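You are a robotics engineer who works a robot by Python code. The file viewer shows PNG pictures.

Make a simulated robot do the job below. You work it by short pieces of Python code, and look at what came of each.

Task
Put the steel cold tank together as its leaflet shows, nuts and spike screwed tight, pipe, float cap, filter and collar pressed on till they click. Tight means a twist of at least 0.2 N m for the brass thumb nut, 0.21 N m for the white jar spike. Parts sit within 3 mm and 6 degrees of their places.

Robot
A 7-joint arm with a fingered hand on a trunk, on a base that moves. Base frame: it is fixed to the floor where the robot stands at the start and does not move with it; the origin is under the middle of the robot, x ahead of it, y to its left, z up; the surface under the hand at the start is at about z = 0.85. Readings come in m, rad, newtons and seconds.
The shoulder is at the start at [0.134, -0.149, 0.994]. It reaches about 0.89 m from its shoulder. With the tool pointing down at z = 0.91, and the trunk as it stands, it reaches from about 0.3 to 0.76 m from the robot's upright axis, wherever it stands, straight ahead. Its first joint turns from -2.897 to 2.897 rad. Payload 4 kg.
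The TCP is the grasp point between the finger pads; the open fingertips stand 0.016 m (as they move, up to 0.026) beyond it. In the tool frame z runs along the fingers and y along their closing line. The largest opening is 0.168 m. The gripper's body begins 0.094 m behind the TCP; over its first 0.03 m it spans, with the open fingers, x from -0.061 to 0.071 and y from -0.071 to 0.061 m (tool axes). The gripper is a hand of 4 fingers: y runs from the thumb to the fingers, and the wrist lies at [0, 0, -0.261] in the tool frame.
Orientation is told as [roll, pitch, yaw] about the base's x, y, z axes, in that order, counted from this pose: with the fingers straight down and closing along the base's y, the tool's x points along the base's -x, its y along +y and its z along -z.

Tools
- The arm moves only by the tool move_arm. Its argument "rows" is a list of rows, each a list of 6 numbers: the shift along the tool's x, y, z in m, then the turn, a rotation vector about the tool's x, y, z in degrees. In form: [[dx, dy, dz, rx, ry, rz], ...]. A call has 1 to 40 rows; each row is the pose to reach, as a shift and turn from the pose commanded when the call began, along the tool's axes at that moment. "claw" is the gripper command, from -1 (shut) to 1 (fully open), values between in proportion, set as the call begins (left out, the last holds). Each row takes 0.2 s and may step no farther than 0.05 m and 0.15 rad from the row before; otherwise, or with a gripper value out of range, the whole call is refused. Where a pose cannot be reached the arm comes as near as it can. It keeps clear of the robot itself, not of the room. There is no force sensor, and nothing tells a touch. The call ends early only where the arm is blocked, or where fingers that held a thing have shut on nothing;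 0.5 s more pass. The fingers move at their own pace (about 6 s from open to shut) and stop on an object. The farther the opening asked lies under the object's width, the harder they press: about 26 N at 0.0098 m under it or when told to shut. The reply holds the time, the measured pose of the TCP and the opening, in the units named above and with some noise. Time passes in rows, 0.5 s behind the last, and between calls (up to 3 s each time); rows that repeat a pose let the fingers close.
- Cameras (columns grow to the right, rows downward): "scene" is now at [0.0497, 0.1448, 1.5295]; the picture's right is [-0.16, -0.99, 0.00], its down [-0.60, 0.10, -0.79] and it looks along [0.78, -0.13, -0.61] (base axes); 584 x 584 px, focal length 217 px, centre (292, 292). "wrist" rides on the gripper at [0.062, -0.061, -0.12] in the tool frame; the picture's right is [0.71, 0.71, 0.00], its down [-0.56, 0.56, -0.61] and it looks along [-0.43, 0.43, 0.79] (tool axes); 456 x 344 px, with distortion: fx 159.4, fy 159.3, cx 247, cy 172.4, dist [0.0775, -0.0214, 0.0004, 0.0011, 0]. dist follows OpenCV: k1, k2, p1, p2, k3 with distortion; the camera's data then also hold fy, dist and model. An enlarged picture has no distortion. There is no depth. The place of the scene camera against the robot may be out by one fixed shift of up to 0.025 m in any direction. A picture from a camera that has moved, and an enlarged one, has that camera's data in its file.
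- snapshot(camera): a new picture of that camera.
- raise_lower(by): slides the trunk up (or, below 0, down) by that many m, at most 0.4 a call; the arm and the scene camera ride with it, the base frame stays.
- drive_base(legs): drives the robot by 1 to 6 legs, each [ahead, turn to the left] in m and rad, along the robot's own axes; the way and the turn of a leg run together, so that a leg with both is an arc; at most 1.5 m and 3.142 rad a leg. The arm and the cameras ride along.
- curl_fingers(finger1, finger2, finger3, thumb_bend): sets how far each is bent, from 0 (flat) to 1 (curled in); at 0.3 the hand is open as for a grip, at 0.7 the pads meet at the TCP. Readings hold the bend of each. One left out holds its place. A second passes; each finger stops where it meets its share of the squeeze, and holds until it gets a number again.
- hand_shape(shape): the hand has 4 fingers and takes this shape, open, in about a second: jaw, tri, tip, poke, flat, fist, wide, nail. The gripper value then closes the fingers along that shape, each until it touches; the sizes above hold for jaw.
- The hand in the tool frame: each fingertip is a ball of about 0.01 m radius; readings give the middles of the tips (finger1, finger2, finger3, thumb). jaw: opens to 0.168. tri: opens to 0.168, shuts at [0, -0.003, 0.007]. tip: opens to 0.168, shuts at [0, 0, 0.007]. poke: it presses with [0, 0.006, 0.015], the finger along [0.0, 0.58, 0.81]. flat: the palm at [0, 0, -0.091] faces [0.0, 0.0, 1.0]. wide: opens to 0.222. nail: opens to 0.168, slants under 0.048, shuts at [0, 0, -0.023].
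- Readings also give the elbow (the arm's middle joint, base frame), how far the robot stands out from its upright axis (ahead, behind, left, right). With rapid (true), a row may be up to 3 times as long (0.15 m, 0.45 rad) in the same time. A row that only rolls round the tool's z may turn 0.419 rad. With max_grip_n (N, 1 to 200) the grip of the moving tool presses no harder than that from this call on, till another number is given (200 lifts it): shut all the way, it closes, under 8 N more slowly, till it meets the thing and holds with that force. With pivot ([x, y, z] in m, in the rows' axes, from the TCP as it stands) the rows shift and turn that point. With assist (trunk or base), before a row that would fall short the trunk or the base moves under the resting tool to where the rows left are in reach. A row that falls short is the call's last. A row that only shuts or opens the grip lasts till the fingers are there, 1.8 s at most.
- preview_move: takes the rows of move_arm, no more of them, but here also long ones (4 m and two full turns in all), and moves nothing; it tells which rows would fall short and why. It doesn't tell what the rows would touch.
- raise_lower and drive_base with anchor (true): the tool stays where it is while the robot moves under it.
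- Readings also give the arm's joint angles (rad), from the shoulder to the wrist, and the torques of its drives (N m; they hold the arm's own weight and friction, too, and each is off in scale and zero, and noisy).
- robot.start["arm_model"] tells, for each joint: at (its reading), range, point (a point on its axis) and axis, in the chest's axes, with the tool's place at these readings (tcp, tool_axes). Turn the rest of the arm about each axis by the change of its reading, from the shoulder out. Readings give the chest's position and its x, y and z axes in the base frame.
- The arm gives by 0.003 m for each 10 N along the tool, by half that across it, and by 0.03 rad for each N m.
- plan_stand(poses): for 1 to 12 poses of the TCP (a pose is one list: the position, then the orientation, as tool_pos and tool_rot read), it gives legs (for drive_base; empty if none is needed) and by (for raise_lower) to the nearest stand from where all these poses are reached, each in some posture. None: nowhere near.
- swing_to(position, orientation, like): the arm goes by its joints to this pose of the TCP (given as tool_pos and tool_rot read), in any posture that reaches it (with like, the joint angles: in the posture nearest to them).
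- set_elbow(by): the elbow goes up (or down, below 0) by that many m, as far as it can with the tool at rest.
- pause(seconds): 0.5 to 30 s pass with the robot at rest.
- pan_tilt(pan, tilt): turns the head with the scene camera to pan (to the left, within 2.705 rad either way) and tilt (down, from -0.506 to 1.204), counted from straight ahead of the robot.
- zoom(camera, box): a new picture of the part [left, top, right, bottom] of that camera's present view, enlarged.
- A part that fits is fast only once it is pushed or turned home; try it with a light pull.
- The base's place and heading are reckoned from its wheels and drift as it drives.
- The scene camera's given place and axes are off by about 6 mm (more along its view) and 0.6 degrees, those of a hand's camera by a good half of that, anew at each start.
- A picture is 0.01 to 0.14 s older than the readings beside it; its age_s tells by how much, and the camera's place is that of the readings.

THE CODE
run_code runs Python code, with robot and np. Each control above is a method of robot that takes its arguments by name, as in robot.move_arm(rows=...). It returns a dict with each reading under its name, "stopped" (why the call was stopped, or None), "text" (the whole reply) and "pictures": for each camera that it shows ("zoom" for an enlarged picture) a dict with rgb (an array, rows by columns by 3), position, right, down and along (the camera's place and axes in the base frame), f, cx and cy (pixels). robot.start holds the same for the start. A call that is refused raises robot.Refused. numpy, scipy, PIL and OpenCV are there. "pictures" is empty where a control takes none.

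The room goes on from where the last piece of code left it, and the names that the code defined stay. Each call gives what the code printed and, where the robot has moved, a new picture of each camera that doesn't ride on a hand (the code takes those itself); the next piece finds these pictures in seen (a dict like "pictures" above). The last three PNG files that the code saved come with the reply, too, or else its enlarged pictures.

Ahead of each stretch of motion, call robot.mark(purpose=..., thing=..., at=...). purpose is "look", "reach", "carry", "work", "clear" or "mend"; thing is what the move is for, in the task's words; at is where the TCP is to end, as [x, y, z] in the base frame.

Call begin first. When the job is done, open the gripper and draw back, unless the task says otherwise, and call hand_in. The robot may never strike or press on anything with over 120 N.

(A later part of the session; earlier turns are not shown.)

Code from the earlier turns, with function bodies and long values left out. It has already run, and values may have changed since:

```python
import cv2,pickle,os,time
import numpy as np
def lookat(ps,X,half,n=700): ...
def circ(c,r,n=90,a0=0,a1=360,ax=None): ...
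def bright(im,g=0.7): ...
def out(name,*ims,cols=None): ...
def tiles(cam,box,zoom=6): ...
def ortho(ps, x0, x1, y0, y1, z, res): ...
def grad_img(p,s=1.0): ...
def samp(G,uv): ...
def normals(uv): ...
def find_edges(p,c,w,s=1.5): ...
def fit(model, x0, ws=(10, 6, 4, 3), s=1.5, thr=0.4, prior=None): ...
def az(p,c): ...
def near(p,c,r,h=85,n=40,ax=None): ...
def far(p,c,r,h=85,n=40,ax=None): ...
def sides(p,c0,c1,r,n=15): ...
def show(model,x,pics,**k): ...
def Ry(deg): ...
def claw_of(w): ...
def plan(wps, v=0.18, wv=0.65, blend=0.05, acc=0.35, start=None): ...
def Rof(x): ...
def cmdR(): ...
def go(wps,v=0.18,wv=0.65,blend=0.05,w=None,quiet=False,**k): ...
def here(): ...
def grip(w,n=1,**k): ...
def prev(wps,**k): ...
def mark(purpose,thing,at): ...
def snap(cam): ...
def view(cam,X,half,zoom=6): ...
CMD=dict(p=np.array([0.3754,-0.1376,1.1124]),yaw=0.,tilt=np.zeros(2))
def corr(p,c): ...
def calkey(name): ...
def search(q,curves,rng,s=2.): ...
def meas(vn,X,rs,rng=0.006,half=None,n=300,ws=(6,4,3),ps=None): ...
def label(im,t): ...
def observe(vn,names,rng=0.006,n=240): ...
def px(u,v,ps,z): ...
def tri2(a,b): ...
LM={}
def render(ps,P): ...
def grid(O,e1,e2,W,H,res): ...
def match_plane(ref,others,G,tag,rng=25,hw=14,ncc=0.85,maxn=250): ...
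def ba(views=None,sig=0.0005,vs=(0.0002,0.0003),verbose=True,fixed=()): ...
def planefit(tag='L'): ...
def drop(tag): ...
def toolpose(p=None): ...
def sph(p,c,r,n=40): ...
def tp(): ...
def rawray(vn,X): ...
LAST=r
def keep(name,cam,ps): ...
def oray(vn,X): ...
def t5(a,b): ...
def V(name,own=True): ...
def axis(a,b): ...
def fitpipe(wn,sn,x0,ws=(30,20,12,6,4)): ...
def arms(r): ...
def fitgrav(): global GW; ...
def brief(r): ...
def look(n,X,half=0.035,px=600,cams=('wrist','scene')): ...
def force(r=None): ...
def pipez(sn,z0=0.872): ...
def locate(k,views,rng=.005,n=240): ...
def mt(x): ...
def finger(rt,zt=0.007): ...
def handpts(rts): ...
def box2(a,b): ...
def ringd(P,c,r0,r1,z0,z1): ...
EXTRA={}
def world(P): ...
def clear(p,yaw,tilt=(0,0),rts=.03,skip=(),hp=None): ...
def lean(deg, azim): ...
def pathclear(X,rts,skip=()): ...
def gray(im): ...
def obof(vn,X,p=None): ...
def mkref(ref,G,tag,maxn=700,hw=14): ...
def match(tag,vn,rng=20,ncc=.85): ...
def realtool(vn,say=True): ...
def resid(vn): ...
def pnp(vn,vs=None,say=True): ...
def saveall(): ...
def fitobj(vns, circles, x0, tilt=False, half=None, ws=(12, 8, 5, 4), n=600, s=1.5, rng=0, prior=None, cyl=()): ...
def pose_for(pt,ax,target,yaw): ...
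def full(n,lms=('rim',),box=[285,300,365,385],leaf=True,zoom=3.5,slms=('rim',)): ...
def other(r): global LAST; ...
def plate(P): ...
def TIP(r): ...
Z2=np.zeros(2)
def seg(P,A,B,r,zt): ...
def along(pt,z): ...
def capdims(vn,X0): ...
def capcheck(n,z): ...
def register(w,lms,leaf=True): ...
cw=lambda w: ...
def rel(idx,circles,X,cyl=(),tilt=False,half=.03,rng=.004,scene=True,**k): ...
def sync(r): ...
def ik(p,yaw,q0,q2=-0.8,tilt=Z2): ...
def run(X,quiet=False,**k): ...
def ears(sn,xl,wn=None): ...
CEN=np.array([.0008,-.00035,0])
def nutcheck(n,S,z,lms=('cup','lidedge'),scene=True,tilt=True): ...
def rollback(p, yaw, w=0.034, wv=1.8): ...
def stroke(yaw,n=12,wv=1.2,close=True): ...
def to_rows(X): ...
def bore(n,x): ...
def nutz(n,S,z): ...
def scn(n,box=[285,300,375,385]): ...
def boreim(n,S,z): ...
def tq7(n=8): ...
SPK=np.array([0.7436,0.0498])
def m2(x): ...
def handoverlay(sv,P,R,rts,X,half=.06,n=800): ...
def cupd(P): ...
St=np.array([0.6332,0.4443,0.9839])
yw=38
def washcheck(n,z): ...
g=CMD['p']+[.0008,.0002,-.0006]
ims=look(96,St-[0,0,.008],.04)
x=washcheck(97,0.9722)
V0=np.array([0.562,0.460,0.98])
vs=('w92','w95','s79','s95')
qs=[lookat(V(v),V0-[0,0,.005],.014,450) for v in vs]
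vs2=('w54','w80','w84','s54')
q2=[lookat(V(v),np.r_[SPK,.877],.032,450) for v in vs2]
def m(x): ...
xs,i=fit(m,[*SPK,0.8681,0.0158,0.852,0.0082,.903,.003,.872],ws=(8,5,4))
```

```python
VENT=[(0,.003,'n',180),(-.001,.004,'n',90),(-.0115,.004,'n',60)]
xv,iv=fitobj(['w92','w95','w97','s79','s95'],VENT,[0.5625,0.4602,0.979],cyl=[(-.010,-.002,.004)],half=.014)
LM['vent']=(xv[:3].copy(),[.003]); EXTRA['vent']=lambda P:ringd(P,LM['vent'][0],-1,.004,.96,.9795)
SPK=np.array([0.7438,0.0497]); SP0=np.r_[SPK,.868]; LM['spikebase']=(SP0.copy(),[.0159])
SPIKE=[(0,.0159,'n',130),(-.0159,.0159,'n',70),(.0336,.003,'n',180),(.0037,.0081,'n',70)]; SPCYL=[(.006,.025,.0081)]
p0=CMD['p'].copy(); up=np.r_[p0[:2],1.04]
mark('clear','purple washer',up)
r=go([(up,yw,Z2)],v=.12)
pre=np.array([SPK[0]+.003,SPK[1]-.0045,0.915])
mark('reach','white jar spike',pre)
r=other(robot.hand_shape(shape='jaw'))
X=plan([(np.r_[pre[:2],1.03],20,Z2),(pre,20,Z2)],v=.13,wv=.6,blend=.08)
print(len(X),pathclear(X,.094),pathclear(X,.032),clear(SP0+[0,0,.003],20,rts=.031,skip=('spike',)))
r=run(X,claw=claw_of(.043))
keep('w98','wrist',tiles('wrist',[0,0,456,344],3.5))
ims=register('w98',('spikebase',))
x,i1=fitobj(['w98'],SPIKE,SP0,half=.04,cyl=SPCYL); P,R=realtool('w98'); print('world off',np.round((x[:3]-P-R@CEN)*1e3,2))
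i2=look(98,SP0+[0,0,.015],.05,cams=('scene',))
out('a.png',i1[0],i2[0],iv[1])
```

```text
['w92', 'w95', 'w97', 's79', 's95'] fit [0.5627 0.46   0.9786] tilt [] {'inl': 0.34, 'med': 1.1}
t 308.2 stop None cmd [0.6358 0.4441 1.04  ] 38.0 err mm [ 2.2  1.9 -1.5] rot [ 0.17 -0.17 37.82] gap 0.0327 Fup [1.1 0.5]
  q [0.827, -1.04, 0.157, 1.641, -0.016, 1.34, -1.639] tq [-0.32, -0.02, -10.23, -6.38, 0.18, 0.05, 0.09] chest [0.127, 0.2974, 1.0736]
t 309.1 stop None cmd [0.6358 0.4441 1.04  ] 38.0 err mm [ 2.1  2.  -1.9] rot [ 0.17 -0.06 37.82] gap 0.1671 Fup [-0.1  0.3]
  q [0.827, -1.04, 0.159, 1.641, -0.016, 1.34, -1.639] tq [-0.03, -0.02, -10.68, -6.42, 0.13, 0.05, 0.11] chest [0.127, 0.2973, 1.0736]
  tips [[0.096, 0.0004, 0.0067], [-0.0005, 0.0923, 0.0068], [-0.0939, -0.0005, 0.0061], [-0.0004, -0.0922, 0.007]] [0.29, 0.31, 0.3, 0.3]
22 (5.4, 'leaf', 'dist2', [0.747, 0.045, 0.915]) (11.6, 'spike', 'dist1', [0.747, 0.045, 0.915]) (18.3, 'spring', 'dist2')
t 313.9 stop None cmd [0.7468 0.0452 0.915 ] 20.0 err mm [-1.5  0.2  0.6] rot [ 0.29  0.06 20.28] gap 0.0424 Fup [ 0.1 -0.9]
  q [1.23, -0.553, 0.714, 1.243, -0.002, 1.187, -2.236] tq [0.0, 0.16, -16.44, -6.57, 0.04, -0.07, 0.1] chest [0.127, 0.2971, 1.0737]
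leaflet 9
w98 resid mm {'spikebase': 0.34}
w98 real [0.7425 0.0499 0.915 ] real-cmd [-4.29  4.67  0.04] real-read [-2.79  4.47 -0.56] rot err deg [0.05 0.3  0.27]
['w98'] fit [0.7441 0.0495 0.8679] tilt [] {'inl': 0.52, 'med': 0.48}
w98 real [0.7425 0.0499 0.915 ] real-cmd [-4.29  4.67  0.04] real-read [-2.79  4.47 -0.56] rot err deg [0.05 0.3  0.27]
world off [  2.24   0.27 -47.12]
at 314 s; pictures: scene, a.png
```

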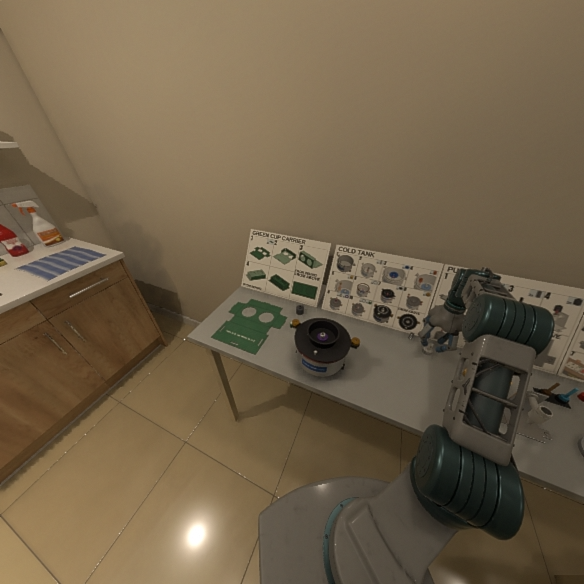

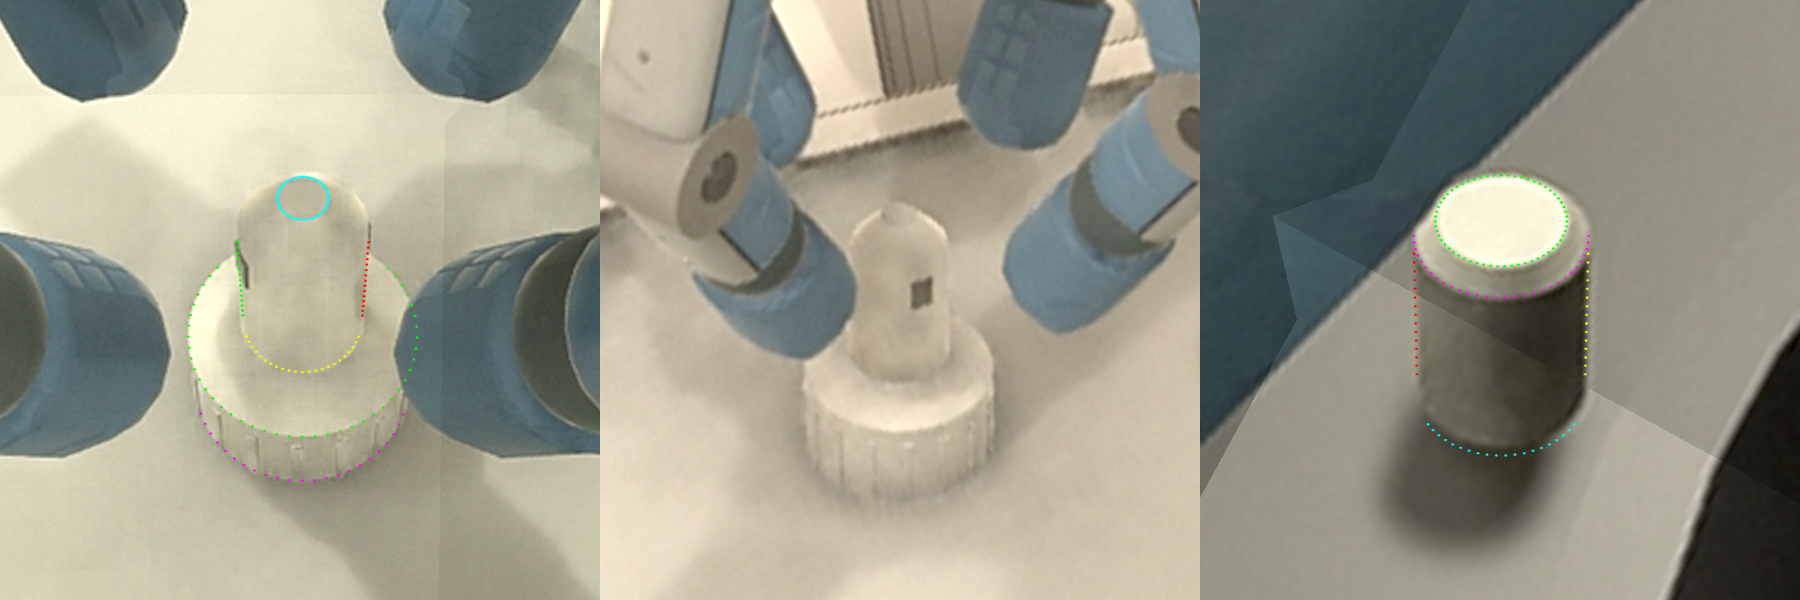

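```python
g=CMD['p']+[0.0019,0.0002,-0.0446]
mark('reach','white jar spike',g)
r=go([(g,20,Z2)],v=.08)
BIAS=np.array([-.004,.0047,0])
pt,ax,x,ims=rel(99,SPIKE,SP0,cyl=SPCYL,half=.045); out('a.png',*ims)
```

```text
t 315.1 stop None cmd [0.7487 0.0454 0.8704] 20.0 err mm [-2.1 -1.5 -0.2] rot [ 0.17  0.06 20.28] gap 0.0424 Fup [0.5 0.8]
  q [1.234, -0.557, 0.784, 1.283, -0.002, 1.079, -2.236] tq [0.33, -0.35, -16.62, -5.88, 0.13, -0.04, 0.14] chest [0.127, 0.2972, 1.0737]
['w99'] fit [0.7445 0.0502 0.867 ] tilt [] {'inl': 0.64, 'med': 0.43}
in tool mm [0.11 0.15 3.36] axis deg [0.17 0.07] world off [ 0.47  0.71 -3.36]
at 315 s; pictures: scene, a.png
```

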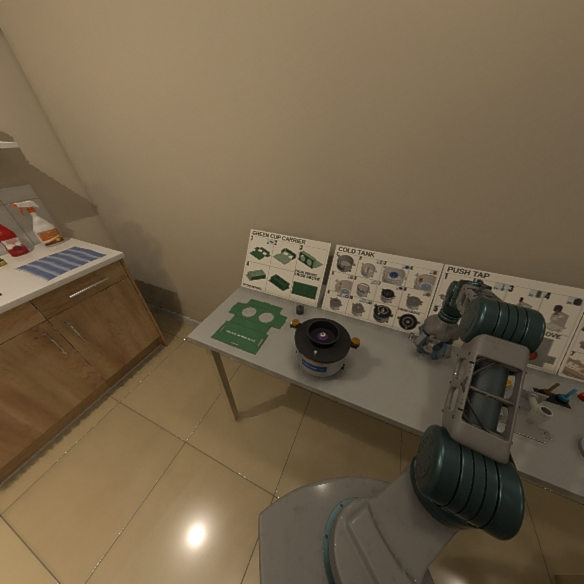

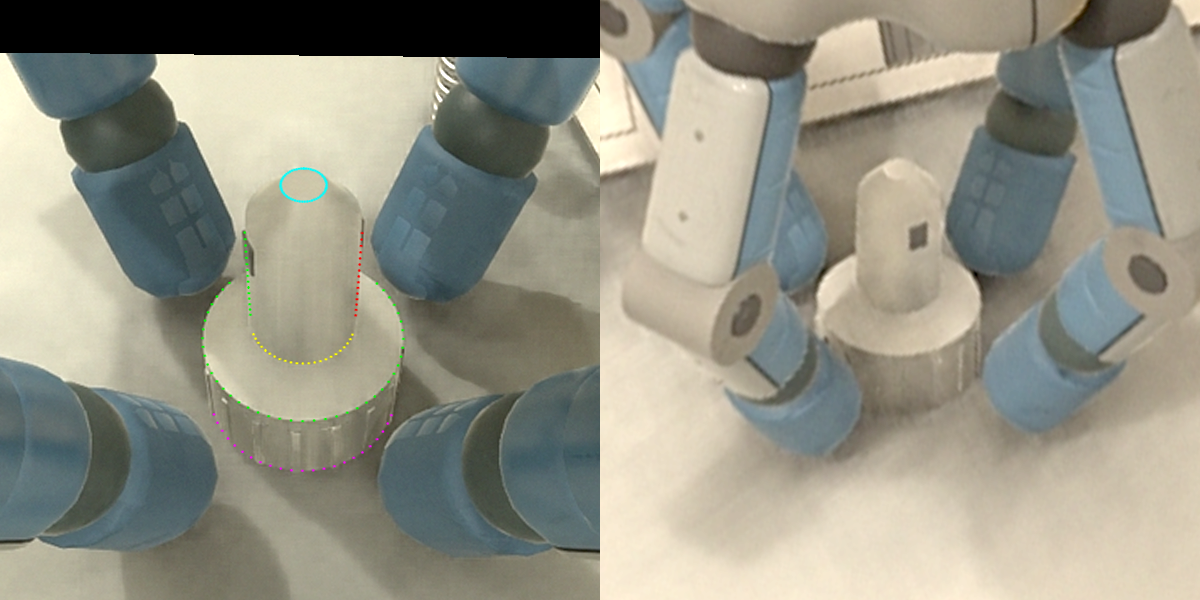

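```python
g2=CMD['p']+[0.0002,0.0004,-0.001]
mark('reach','white jar spike',g2)
r=run(np.array([np.r_[g2,np.radians(20),0,0]]*7),claw=-1,max_grip_n=6); print(r['fingertips'])
pt,ax,x,ims=rel(100,SPIKE,SP0,cyl=SPCYL,half=.045,tilt=True); out('a.png',*ims)
```

```text
t 316.6 stop None cmd [0.7489 0.0458 0.8694] 20.0 err mm [-0.3 -0.2 -1.1] rot [ 0.17  0.06 20.28] gap 0.0279 Fup [-0.2 -0.3]
  q [1.23, -0.555, 0.789, 1.279, -0.002, 1.075, -2.234] tq [-0.11, -0.03, -16.99, -6.19, 0.1, 0.01, 0.12] chest [0.1271, 0.2972, 1.0737]
[[0.0239, -0.0003, 0.0065], [-0.0008, 0.024, 0.0079], [-0.0232, -0.0011, 0.0059], [0.0, -0.0214, 0.006]]
['w100'] fit [0.7432 0.0509 0.8683] tilt [-1.25  0.78] {'inl': 0.65, 'med': 0.51}
in tool mm [1.49 0.97 1.1 ] axis deg [1.05 1.24] world off [-1.11  1.   -1.1 ]
at 317 s; pictures: scene, a.png
```

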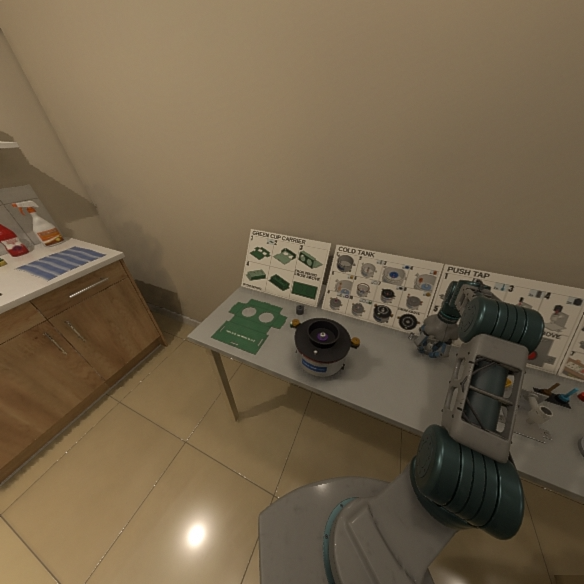

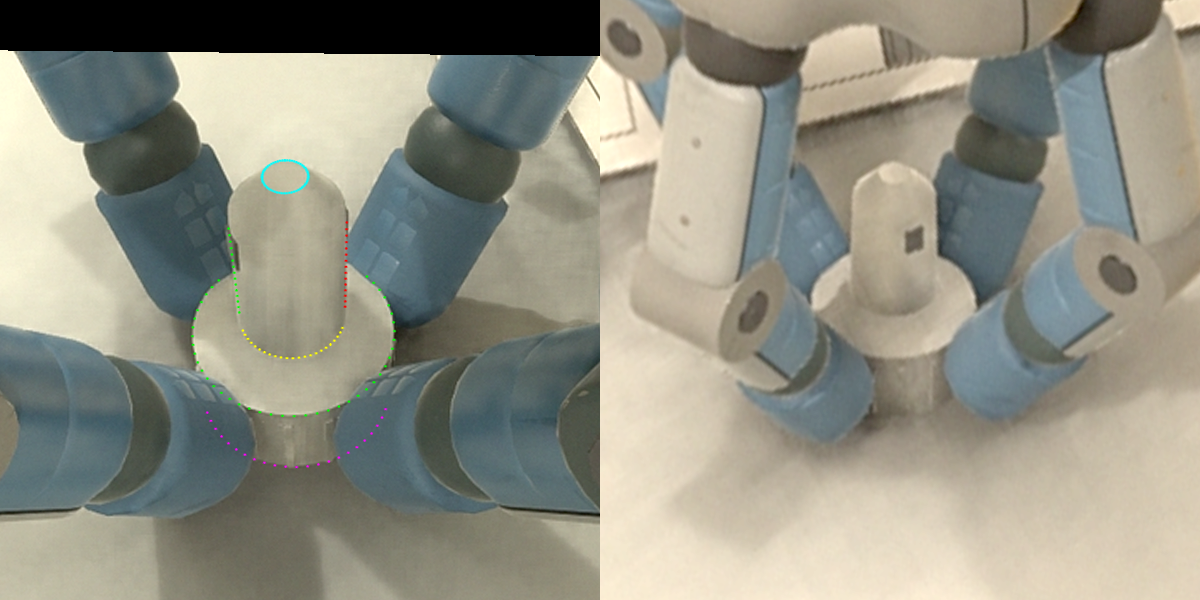

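```python
EXTRA.pop('spike',None); BIAS=np.array([-.001,.002,0]); yw=46
tgt=St+[0,0,.016+.005]-Ry(yw)@np.array([.001,.0003,.0012])-BIAS
wps=[(np.r_[CMD['p'][:2],0.95],22,Z2),([0.70,0.22,1.04],34,Z2),(np.r_[tgt[:2],1.045],yw,Z2),(tgt,yw,Z2)]
X=plan(wps,v=.17,wv=.6,blend=.03); print(tgt,len(X),pathclear(X,.023))
assert pathclear(X,.023)[0]>5
mark('carry','white jar spike',tgt)
r=run(X); print(r['fingertips'])
def spikecheck(n,z):
    ims=full(n,lms=('cup','lidedge','vent'),slms=('cup','lidedge','vent'),box=[285,300,375,385])
    x1,i1=fitobj(['w%d'%n],SPIKE,[St[0],St[1],z],tilt=True,half=.04,rng=.004,cyl=SPCYL); P,R=realtool('w%d'%n,False); print('wrist only: off',np.round((x1[:3]-St)*1e3,2),'in tool',np.round(R.T@(x1[:3]-P)*1e3,2))
    x,i2=fitobj(['w%d'%n,'s%d'%n],SPIKE,x1,tilt=True,half=.04,cyl=SPCYL); print('both: off',np.round((x[:3]-St)*1e3,2),'bottom off',np.round((x[:3]-axis(*x[3:])*.016-St)*1e3,2),'in tool',np.round(R.T@(x[:3]-P)*1e3,2))
    out('a.png',i2[0],cv2.resize(i2[1],(600,600)),cv2.resize(ims[0],(600,600)))
    return x
x=spikecheck(101,St[2]+.021)
```

```text
[0.6351 0.4428 1.0061] 19 (12.0, 'cup', 'dist2', [0.635, 0.443, 1.006])
t 320.8 stop None cmd [0.6351 0.4428 1.0061] 46.0 err mm [-1.5  0.3  0. ] rot [ 0.11  0.06 46.29] gap 0.0272 Fup [-1.   0.1]
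  q [0.906, -1.136, 0.211, 1.682, -0.007, 1.248, -1.775] tq [0.39, 0.07, -11.58, -6.39, -0.01, -0.02, 0.17] chest [0.1271, 0.2973, 1.074]
[[0.0236, 0.0, 0.0055], [-0.0008, 0.024, 0.0079], [-0.0232, -0.0011, 0.0059], [-0.0003, -0.0217, 0.007]]
leaflet 21
w101 resid mm {'cup': 0.04, 'lidedge': 0.13, 'vent': 0.68}
w101 real [0.6335 0.4445 1.0071] real-cmd [-1.6   1.73  0.99] real-read [-0.09  1.45  0.99] rot err deg [0.02 0.1  0.26]
s101 resid mm {'cup': 0.12, 'lidedge': 0.11, 'vent': 0.36}
['w101'] fit [0.6319 0.4437 1.0063] tilt [-0.59 -0.29] {'inl': 0.64, 'med': 0.5}
wrist only: off [-1.3  -0.57 22.41] in tool [1.7  0.6  0.79]
['w101', 's101'] fit [0.6318 0.4443 1.0054] tilt [-0.5   0.03] {'inl': 0.49, 'med': 0.84}
both: off [-1.39  0.03 21.51] bottom off [-1.25  0.03  5.51] in tool [1.33 1.08 1.68]
at 321 s; pictures: scene, a.png
```

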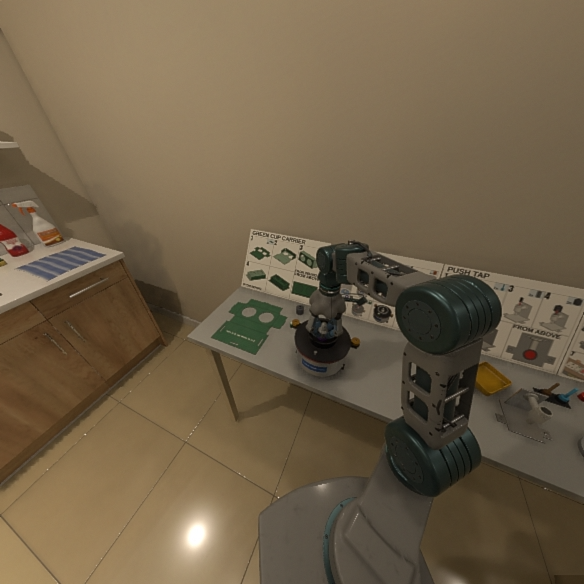

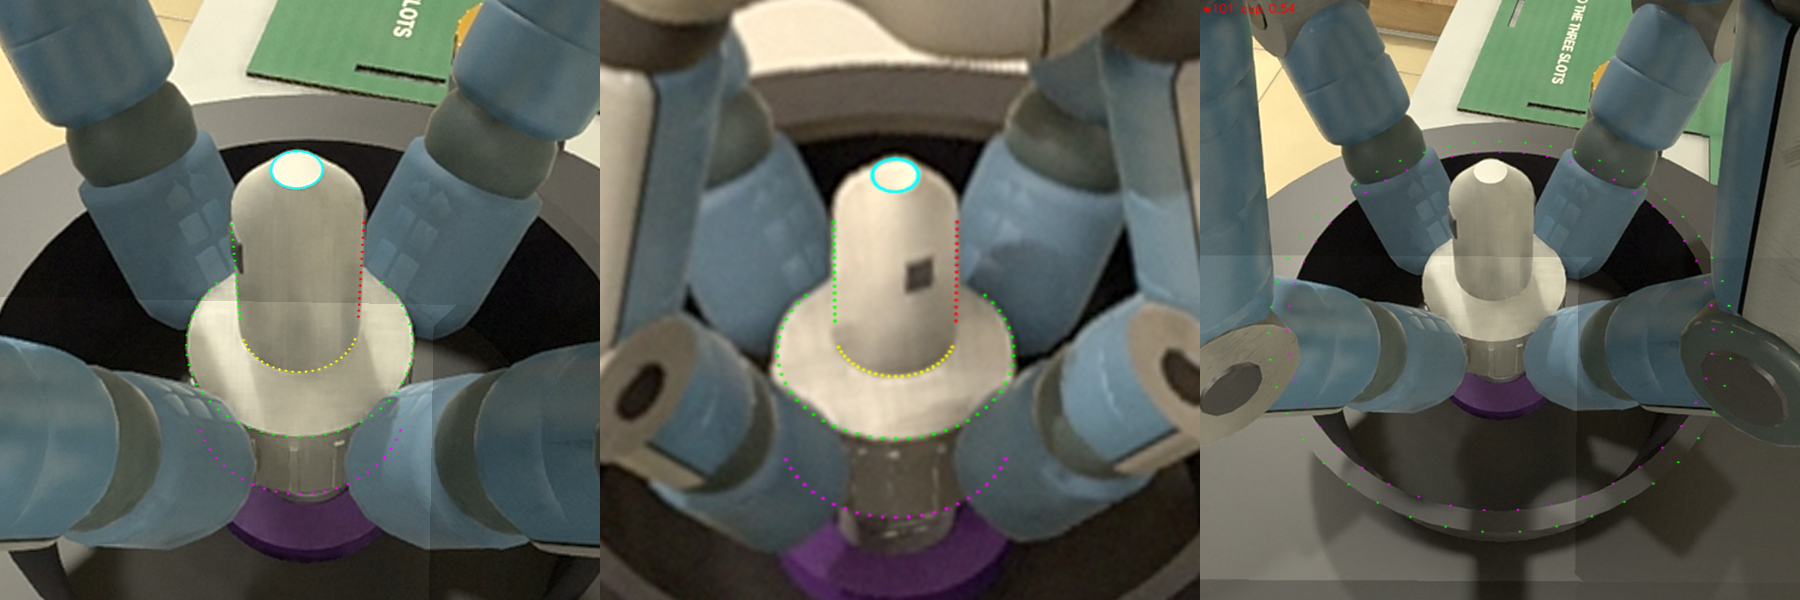

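```python
g=CMD['p']+[.0011,0,-.0062]
mark('carry','white jar spike',g)
r=go([(g,yw,Z2)],v=.03)
x=spikecheck(102,St[2]+.015)
```

```text
t 321.7 stop None cmd [0.6362 0.4428 0.9999] 46.0 err mm [-0.1 -0.2  0.7] rot [ 0.23 -0.06 46.18] gap 0.0267 Fup [-0.8  0.5]
  q [0.909, -1.136, 0.222, 1.695, -0.009, 1.225, -1.775] tq [0.16, -0.19, -11.63, -6.25, 0.14, 0.05, 0.11] chest [0.127, 0.2973, 1.074]
leaflet 21
w102 resid mm {'cup': 0.12, 'lidedge': 0.11, 'vent': 1.17}
w102 real [0.6346 0.4445 1.0002] real-cmd [-1.57  1.71  0.3 ] real-read [-1.46  1.92 -0.4 ] rot err deg [0.07 0.08 0.25]
s102 resid mm {'cup': 0.18, 'lidedge': 1.12, 'vent': 0.41}
['w102'] fit [0.6331 0.4438 0.9993] tilt [-0.6  -0.59] {'inl': 0.65, 'med': 0.55}
wrist only: off [-0.14 -0.52 15.37] in tool [1.62 0.63 0.94]
['w102', 's102'] fit [0.633  0.4444 0.9984] tilt [-0.5  -0.31] {'inl': 0.53, 'med': 0.68}
both: off [-0.23  0.12 14.47] bottom off [-0.09  0.2  -1.53] in tool [1.23 1.13 1.83]
at 322 s; pictures: scene, a.png
```

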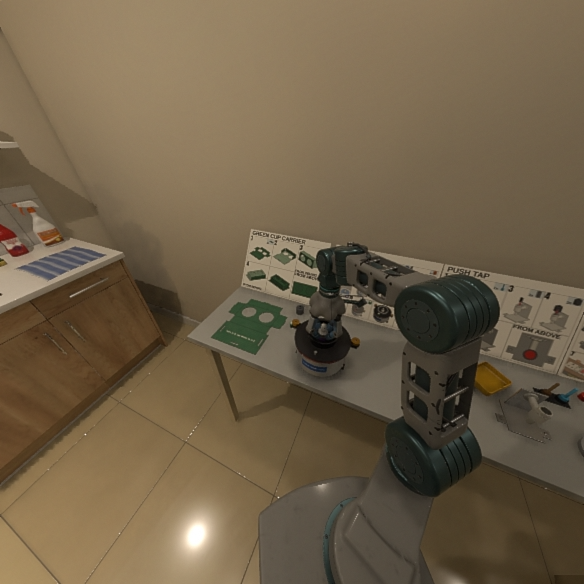

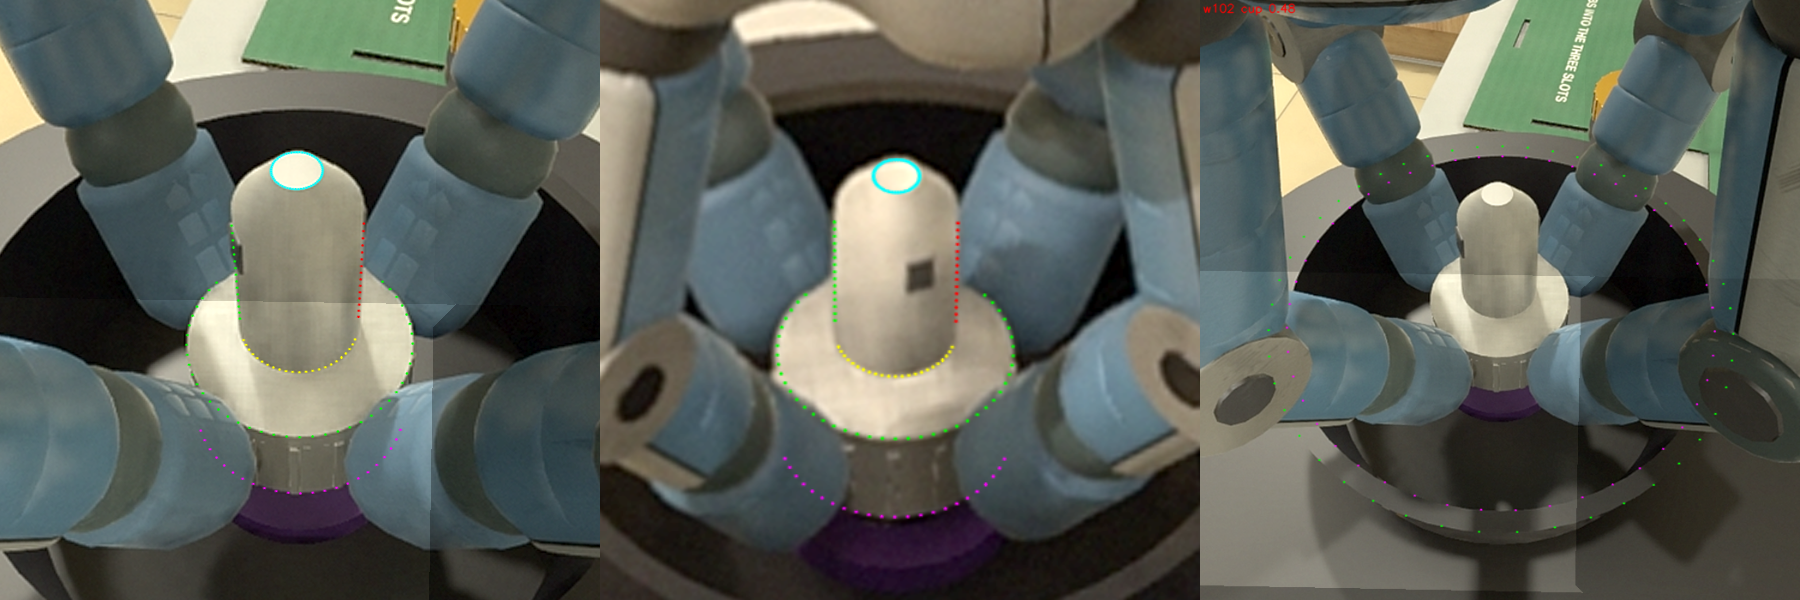

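```python
mark('carry','white jar spike',CMD['p']-[0,0,.007])
for dz in(.0055,.0025,.002):
    r=go([(CMD['p']-[0,0,dz],yw,Z2)],v=.03)
    if force().mean()>3: break
x=spikecheck(103,LAST['tool_pos'][2]-.001)
print('bottom above washer mm',(x[2]-.016-.9727)*1e3)
```

```text
t 322.5 stop None cmd [0.6362 0.4428 0.9944] 46.0 err mm [-0.7 -0.2  1.6] rot [ 0.11 -0.06 46.18] gap 0.0266 Fup [2.2 2.9]
  q [0.911, -1.138, 0.227, 1.703, -0.009, 1.211, -1.777] tq [0.06, 0.19, -10.56, -5.56, 0.29, 0.01, 0.12] chest [0.1269, 0.2973, 1.074]
t 323.2 stop None cmd [0.6362 0.4428 0.9919] 46.0 err mm [-0.7 -0.2  3.6] rot [ 0.06 -0.29 46.12] gap 0.0263 Fup [8.3 7.8]
  q [0.911, -1.14, 0.227, 1.705, -0.007, 1.208, -1.777] tq [0.0, -0.01, -8.25, -4.16, 0.02, 0.09, 0.14] chest [0.1265, 0.2972, 1.0741]
leaflet 18
w103 resid mm {'cup': 0.13, 'lidedge': 0.15, 'vent': 0.74}
w103 real [0.6348 0.4444 0.9953] real-cmd [-1.45  1.61  3.38] real-read [-0.73  1.82 -0.22] rot err deg [ 0.09 -0.09  0.18]
s103 resid mm {'cup': 0.16, 'lidedge': 0.1, 'vent': 0.42}
['w103'] fit [0.6333 0.4439 0.9951] tilt [0.03 0.11] {'inl': 0.66, 'med': 0.57}
wrist only: off [ 0.12 -0.42 11.24] in tool [1.39 0.67 0.13]
['w103', 's103'] fit [0.6333 0.4443 0.9945] tilt [0.06 0.37] {'inl': 0.52, 'med': 0.8}
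both: off [ 0.06 -0.04 10.64] bottom off [ 0.04 -0.14 -5.36] in tool [1.15 0.98 0.73]
bottom above washer mm 5.841898057121764
at 323 s; pictures: scene, a.png
```

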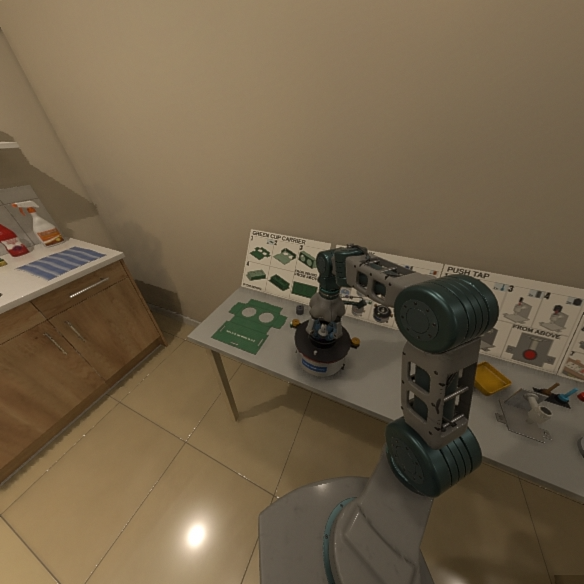

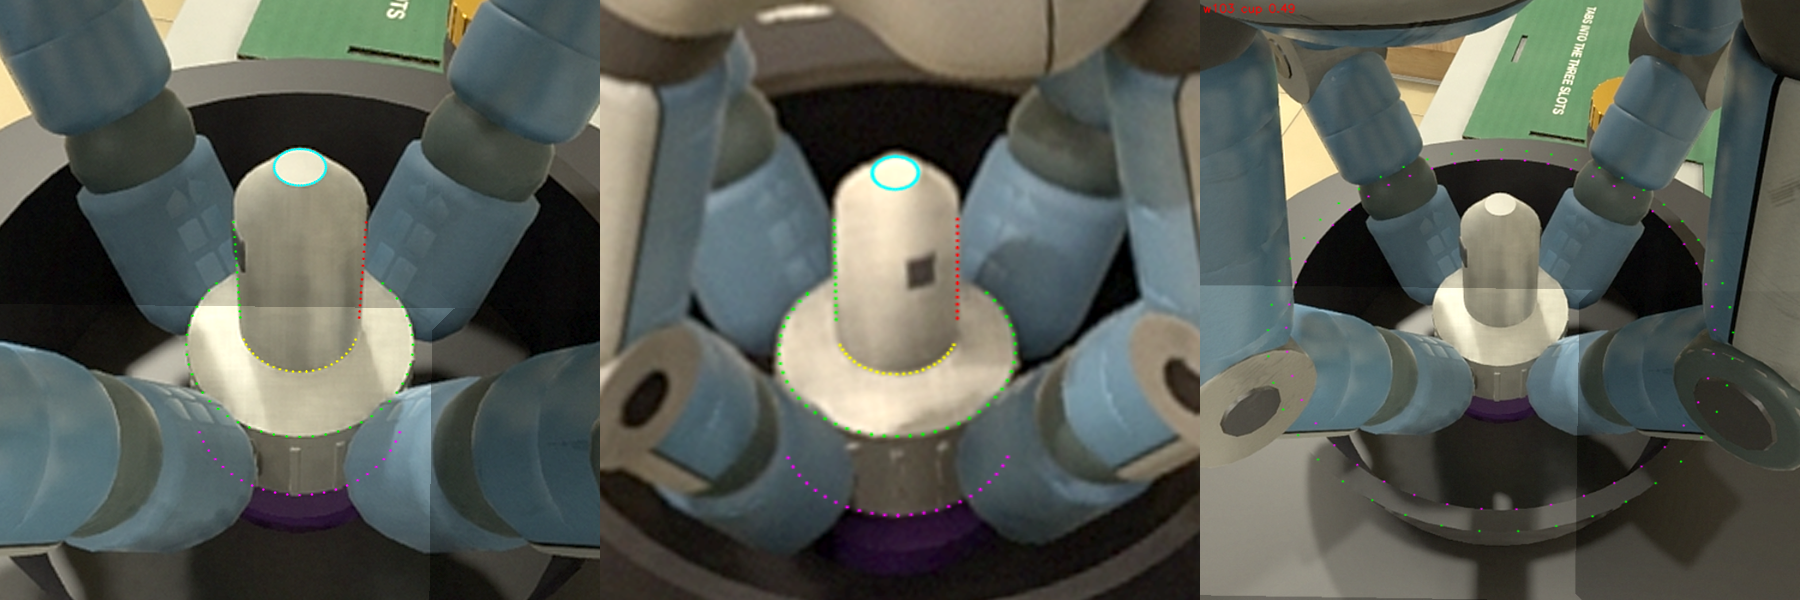

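```python
pS=np.array([0.6351,0.4430,0.9920])
mark('work','white jar spike',pS)
st=dict(p=pS,yaw=46.,tilt=Z2)
X=np.vstack([np.r_[pS,np.radians(46),0,0],plan([(pS,-228,Z2)],v=.1,wv=1.3,start=st)])
r=run(X,claw=-1,max_grip_n=10); TURN=274; print(r['fingertips'],r["joints allow a turn about the tool's z of"])
x=spikecheck(104,0.993)
print('bottom above washer mm',(x[2]-.016-.9727)*1e3)
```

```text
t 327.8 stop None cmd [0.6351 0.443  0.992 ] -228.0 err mm [-0.4  0.9  1.2] rot [ -0.23  -0.06 132.07] gap 0.0256 Fup [5.  5.6]
  q [0.546, -0.677, 0.052, 1.929, 0.0, 1.157, 2.902] tq [0.32, 0.75, -7.5, -4.74, 0.39, 0.79, 0.19] chest [0.1271, 0.2974, 1.0742]
[[0.0236, 0.0, 0.0055], [0.0005, 0.0231, 0.0062], [-0.0222, -0.0005, 0.0061], [-0.0003, -0.0217, 0.007]] [0.175, -5.934]
leaflet 0
w104 resid mm {'cup': 0.15, 'lidedge': 0.07, 'vent': 0.1}
w104 real [0.6326 0.4455 0.9931] real-cmd [-2.49  2.48  1.05] real-read [-2.09  1.58 -0.15] rot err deg [ 0.07 -0.28  0.16]
s104 resid mm {'cup': 0.14, 'lidedge': 1.36, 'vent': 0.54}
['w104'] fit [0.6334 0.4443 0.9929] tilt [-0.03 -0.02] {'inl': 0.66, 'med': 0.59}
wrist only: off [0.2  0.02 9.03] in tool [1.39 0.2  0.13]
['w104', 's104'] fit [0.6334 0.4444 0.993 ] tilt [ 0.21 -0.07] {'inl': 0.57, 'med': 0.6}
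both: off [0.18 0.05 9.14] bottom off [ 0.12  0.07 -6.86] in tool [1.35 0.19 0.02]
bottom above washer mm 4.338125945694826
at 328 s; pictures: scene, a.png
```

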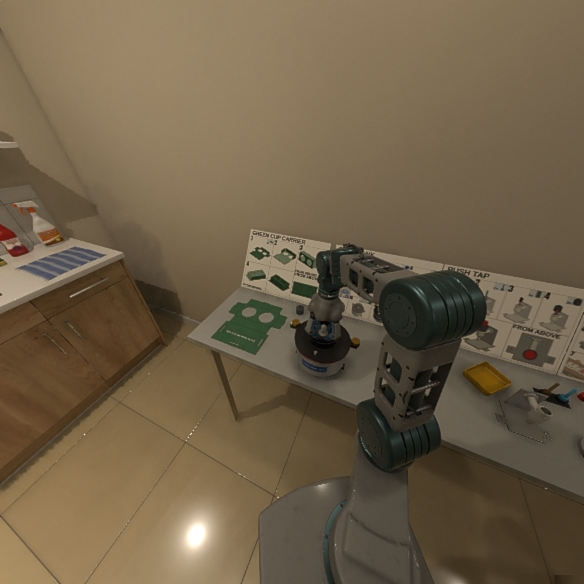

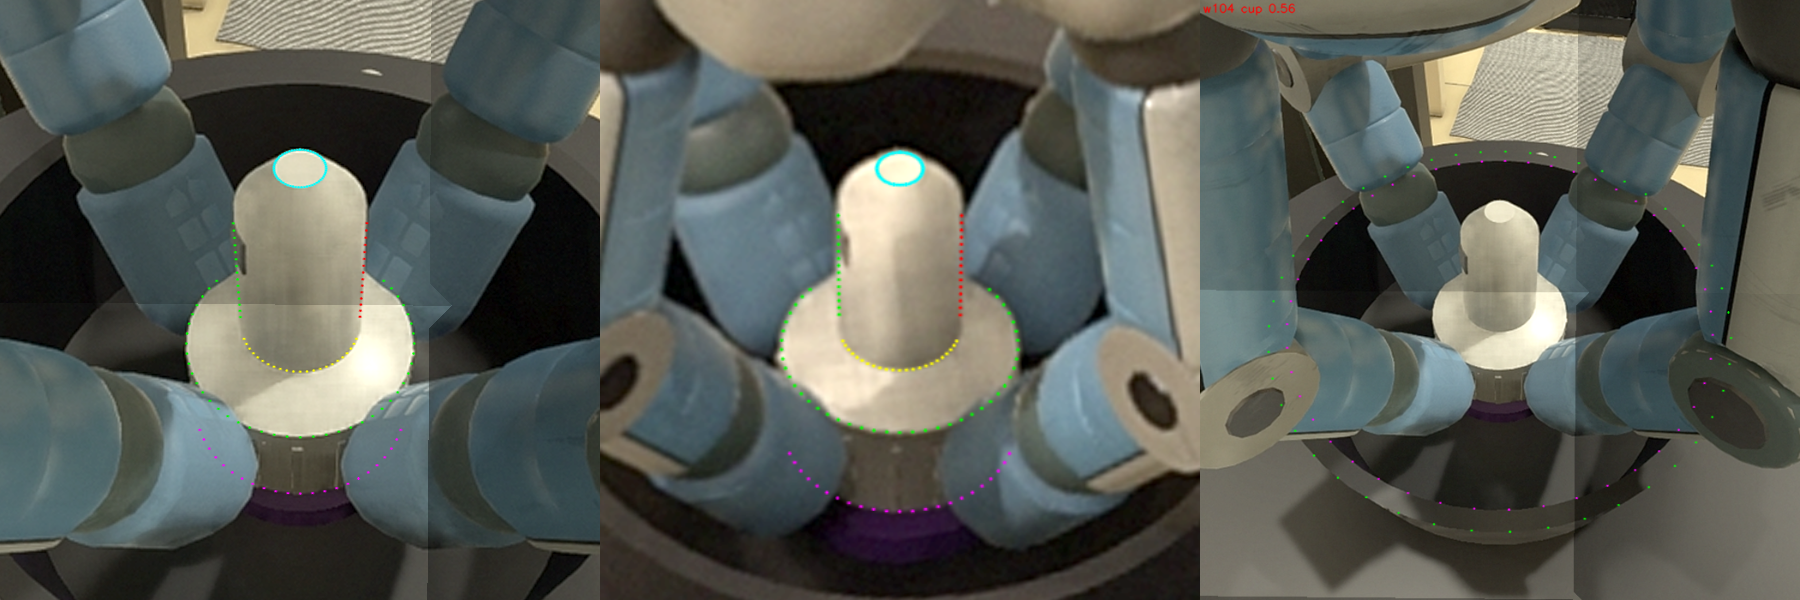

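```python
xyS=np.array([0.6351,0.4425])
def spikeback(yaw,z=0.9985,w=.038):
    p=np.r_[xyS,z]; h=here(); t=np.r_[p,h[3:]]
    X=np.vstack([h+(t-h)*.25,h+(t-h)*.65,t,plan([(p,yaw,Z2)],v=.1,wv=1.8,start=dict(p=p,yaw=CMD['yaw'],tilt=Z2))])
    r=run(X,claw=claw_of(w)); print('  tips',r['fingertips']); return r
def spikestroke(yaw,z,n=8,wv=1.5):
    p=np.r_[xyS,z]; h=here(); t=np.r_[p,h[3:]]
    run(np.vstack([(h+t)/2,t]),quiet=True,claw=claw_of(.034))
    return stroke(yaw,n=n,wv=wv)
mark('work','white jar spike',np.r_[xyS,.9948])
r=spikeback(87)
BIAS=np.array([-.0015,.0017,.0003]); pt,ax,x,ims=rel(105,SPIKE,[St[0],St[1],.993],cyl=SPCYL,half=.04,scene=False); out('b.png',*ims)
r=spikestroke(-228,.9946); TURN+=315
x=spikecheck(106,0.9913)
print('bottom above washer mm',(x[2]-.016-.9727)*1e3)
```

```text
t 332.1 stop None cmd [0.6351 0.4425 0.9985] 87.0 err mm [-0.1  0.7 -0.1] rot [ 0.29 -0.11 87.2 ] gap 0.0386 Fup [-0.5 -0.2]
  q [0.944, -1.18, 0.243, 1.667, -0.012, 1.234, -2.482] tq [-0.43, 0.24, -11.79, -6.46, -0.02, 0.01, 0.16] chest [0.1278, 0.2965, 1.0745]
  tips [[0.0292, -0.0002, 0.0069], [-0.0006, 0.0284, 0.0069], [-0.0279, 0.0004, 0.0062], [-0.0002, -0.0284, 0.0067]]
['w105'] fit [0.6339 0.4432 0.9936] tilt [] {'inl': 0.73, 'med': 0.56}
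in tool mm [ 0.95 -0.33  5.19] axis deg [-0.09  0.14] world off [-0.04 -0.14 -5.19]
t 337.6 stop None cmd [0.6351 0.4425 0.9946] -228.0 err mm [0.9 0.6 0.1] rot [  0.11   0.   132.01] gap 0.0359 Fup [-3.5 -3.2]
  q [0.525, -0.646, 0.044, 1.932, 0.0, 1.166, 2.892] tq [1.02, 1.21, -10.18, -7.18, 0.8, -0.51, 0.19] chest [0.1276, 0.2969, 1.0746]
  tips [[0.0237, 0.0007, 0.0046], [-0.0001, 0.0231, 0.0043], [-0.024, -0.0004, 0.0049], [0.0004, -0.0241, 0.0047]]
leaflet 0
w106 resid mm {'cup': 0.18, 'lidedge': 0.06, 'vent': 0.12}
w106 real [0.6322 0.4443 0.9937] real-cmd [-2.86  1.8  -0.93] real-read [-3.76  1.2  -1.03] rot err deg [-0.07 -0.05  0.13]
s106 resid mm {'cup': 0.15, 'lidedge': 1.08, 'vent': 0.29}
['w106'] fit [0.6337 0.4442 0.9916] tilt [-0.08 -0.08] {'inl': 0.71, 'med': 0.44}
wrist only: off [ 0.49 -0.09  7.68] in tool [ 1.03 -1.02  2.1 ]
['w106', 's106'] fit [0.6334 0.4443 0.9913] tilt [ 0.03 -0.11] {'inl': 0.61, 'med': 0.53}
both: off [ 0.22 -0.04  7.44] bottom off [ 0.22 -0.01 -8.56] in tool [ 0.81 -0.85  2.34]
bottom above washer mm 2.6371147264871997
at 338 s; pictures: scene, b.png, a.png
```

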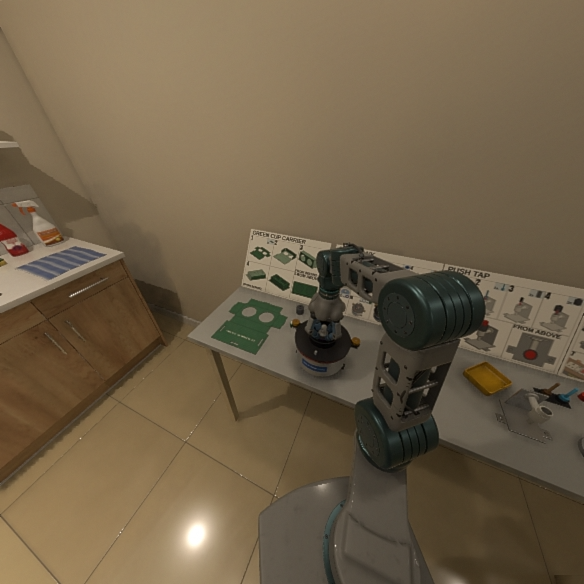

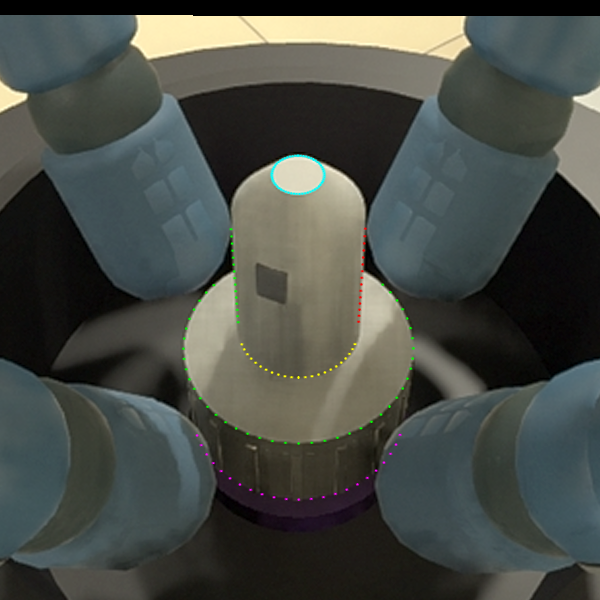

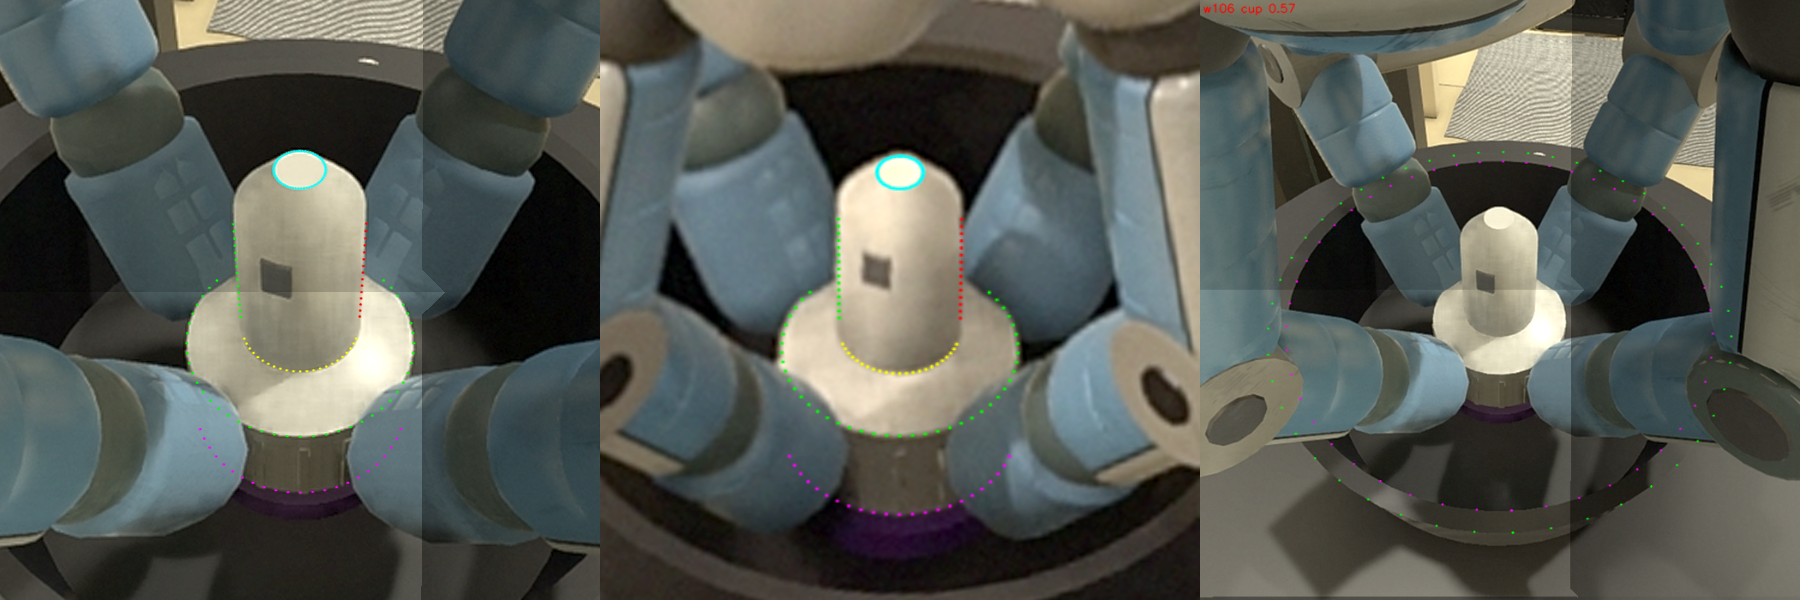

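```python
mark('work','white jar spike',np.r_[xyS,.993])
r=spikeback(87,z=.998)
r=spikestroke(-228,.9928); TURN+=315
x=spikecheck(107,0.9896)
print('bottom above washer mm',(x[2]-.016-.9727)*1e3)
```

```text
t 342.0 stop None cmd [0.6351 0.4425 0.998 ] 87.0 err mm [-0.1  0.6 -0.2] rot [ 0.17 -0.17 87.2 ] gap 0.0378 Fup [ 0.6 -1.4]
  q [0.923, -1.152, 0.23, 1.686, -0.014, 1.225, -2.485] tq [-0.52, 0.4, -11.2, -6.78, 0.01, -0.13, 0.1] chest [0.1275, 0.2964, 1.075]
  tips [[0.0227, 0.0001, 0.0039], [-0.0003, 0.0239, 0.0055], [-0.0254, -0.0003, 0.0048], [-0.0003, -0.0248, 0.0052]]
t 347.5 stop None cmd [0.6351 0.4425 0.9928] -228.0 err mm [-1.4  0.2 -0.3] rot [ -0.11  -0.17 131.78] gap 0.0357 Fup [-0.4 -2.3]
  q [0.559, -0.682, 0.058, 1.925, -0.012, 1.157, 2.911] tq [0.54, 0.54, -9.35, -6.92, 0.54, -0.48, 0.11] chest [0.1286, 0.2971, 1.0755]
  tips [[0.0232, 0.0008, 0.0047], [0.0003, 0.022, 0.0046], [-0.0239, -0.0003, 0.0045], [-0.0001, -0.024, 0.0052]]
leaflet 0
w107 resid mm {'cup': 0.15, 'lidedge': 0.09, 'vent': 1.16}
w107 real [0.6322 0.4439 0.992 ] real-cmd [-2.88  1.42 -0.83] real-read [-1.48  1.22 -0.53] rot err deg [ 0.23 -0.08 -0.11]
s107 resid mm {'cup': 0.09, 'lidedge': 0.08, 'vent': 0.21}
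['w107'] fit [0.6336 0.4442 0.9898] tilt [-0.18 -0.03] {'inl': 0.66, 'med': 0.49}
wrist only: off [ 0.38 -0.09  5.87] in tool [ 0.69 -1.19  2.2 ]
['w107', 's107'] fit [0.6333 0.4442 0.9896] tilt [ 0.05 -0.04] {'inl': 0.52, 'med': 0.69}
both: off [ 0.15 -0.05  5.74] bottom off [  0.13  -0.04 -10.26] in tool [ 0.51 -1.04  2.33]
bottom above washer mm 0.9431629623463111
at 347 s; pictures: scene, a.png
```

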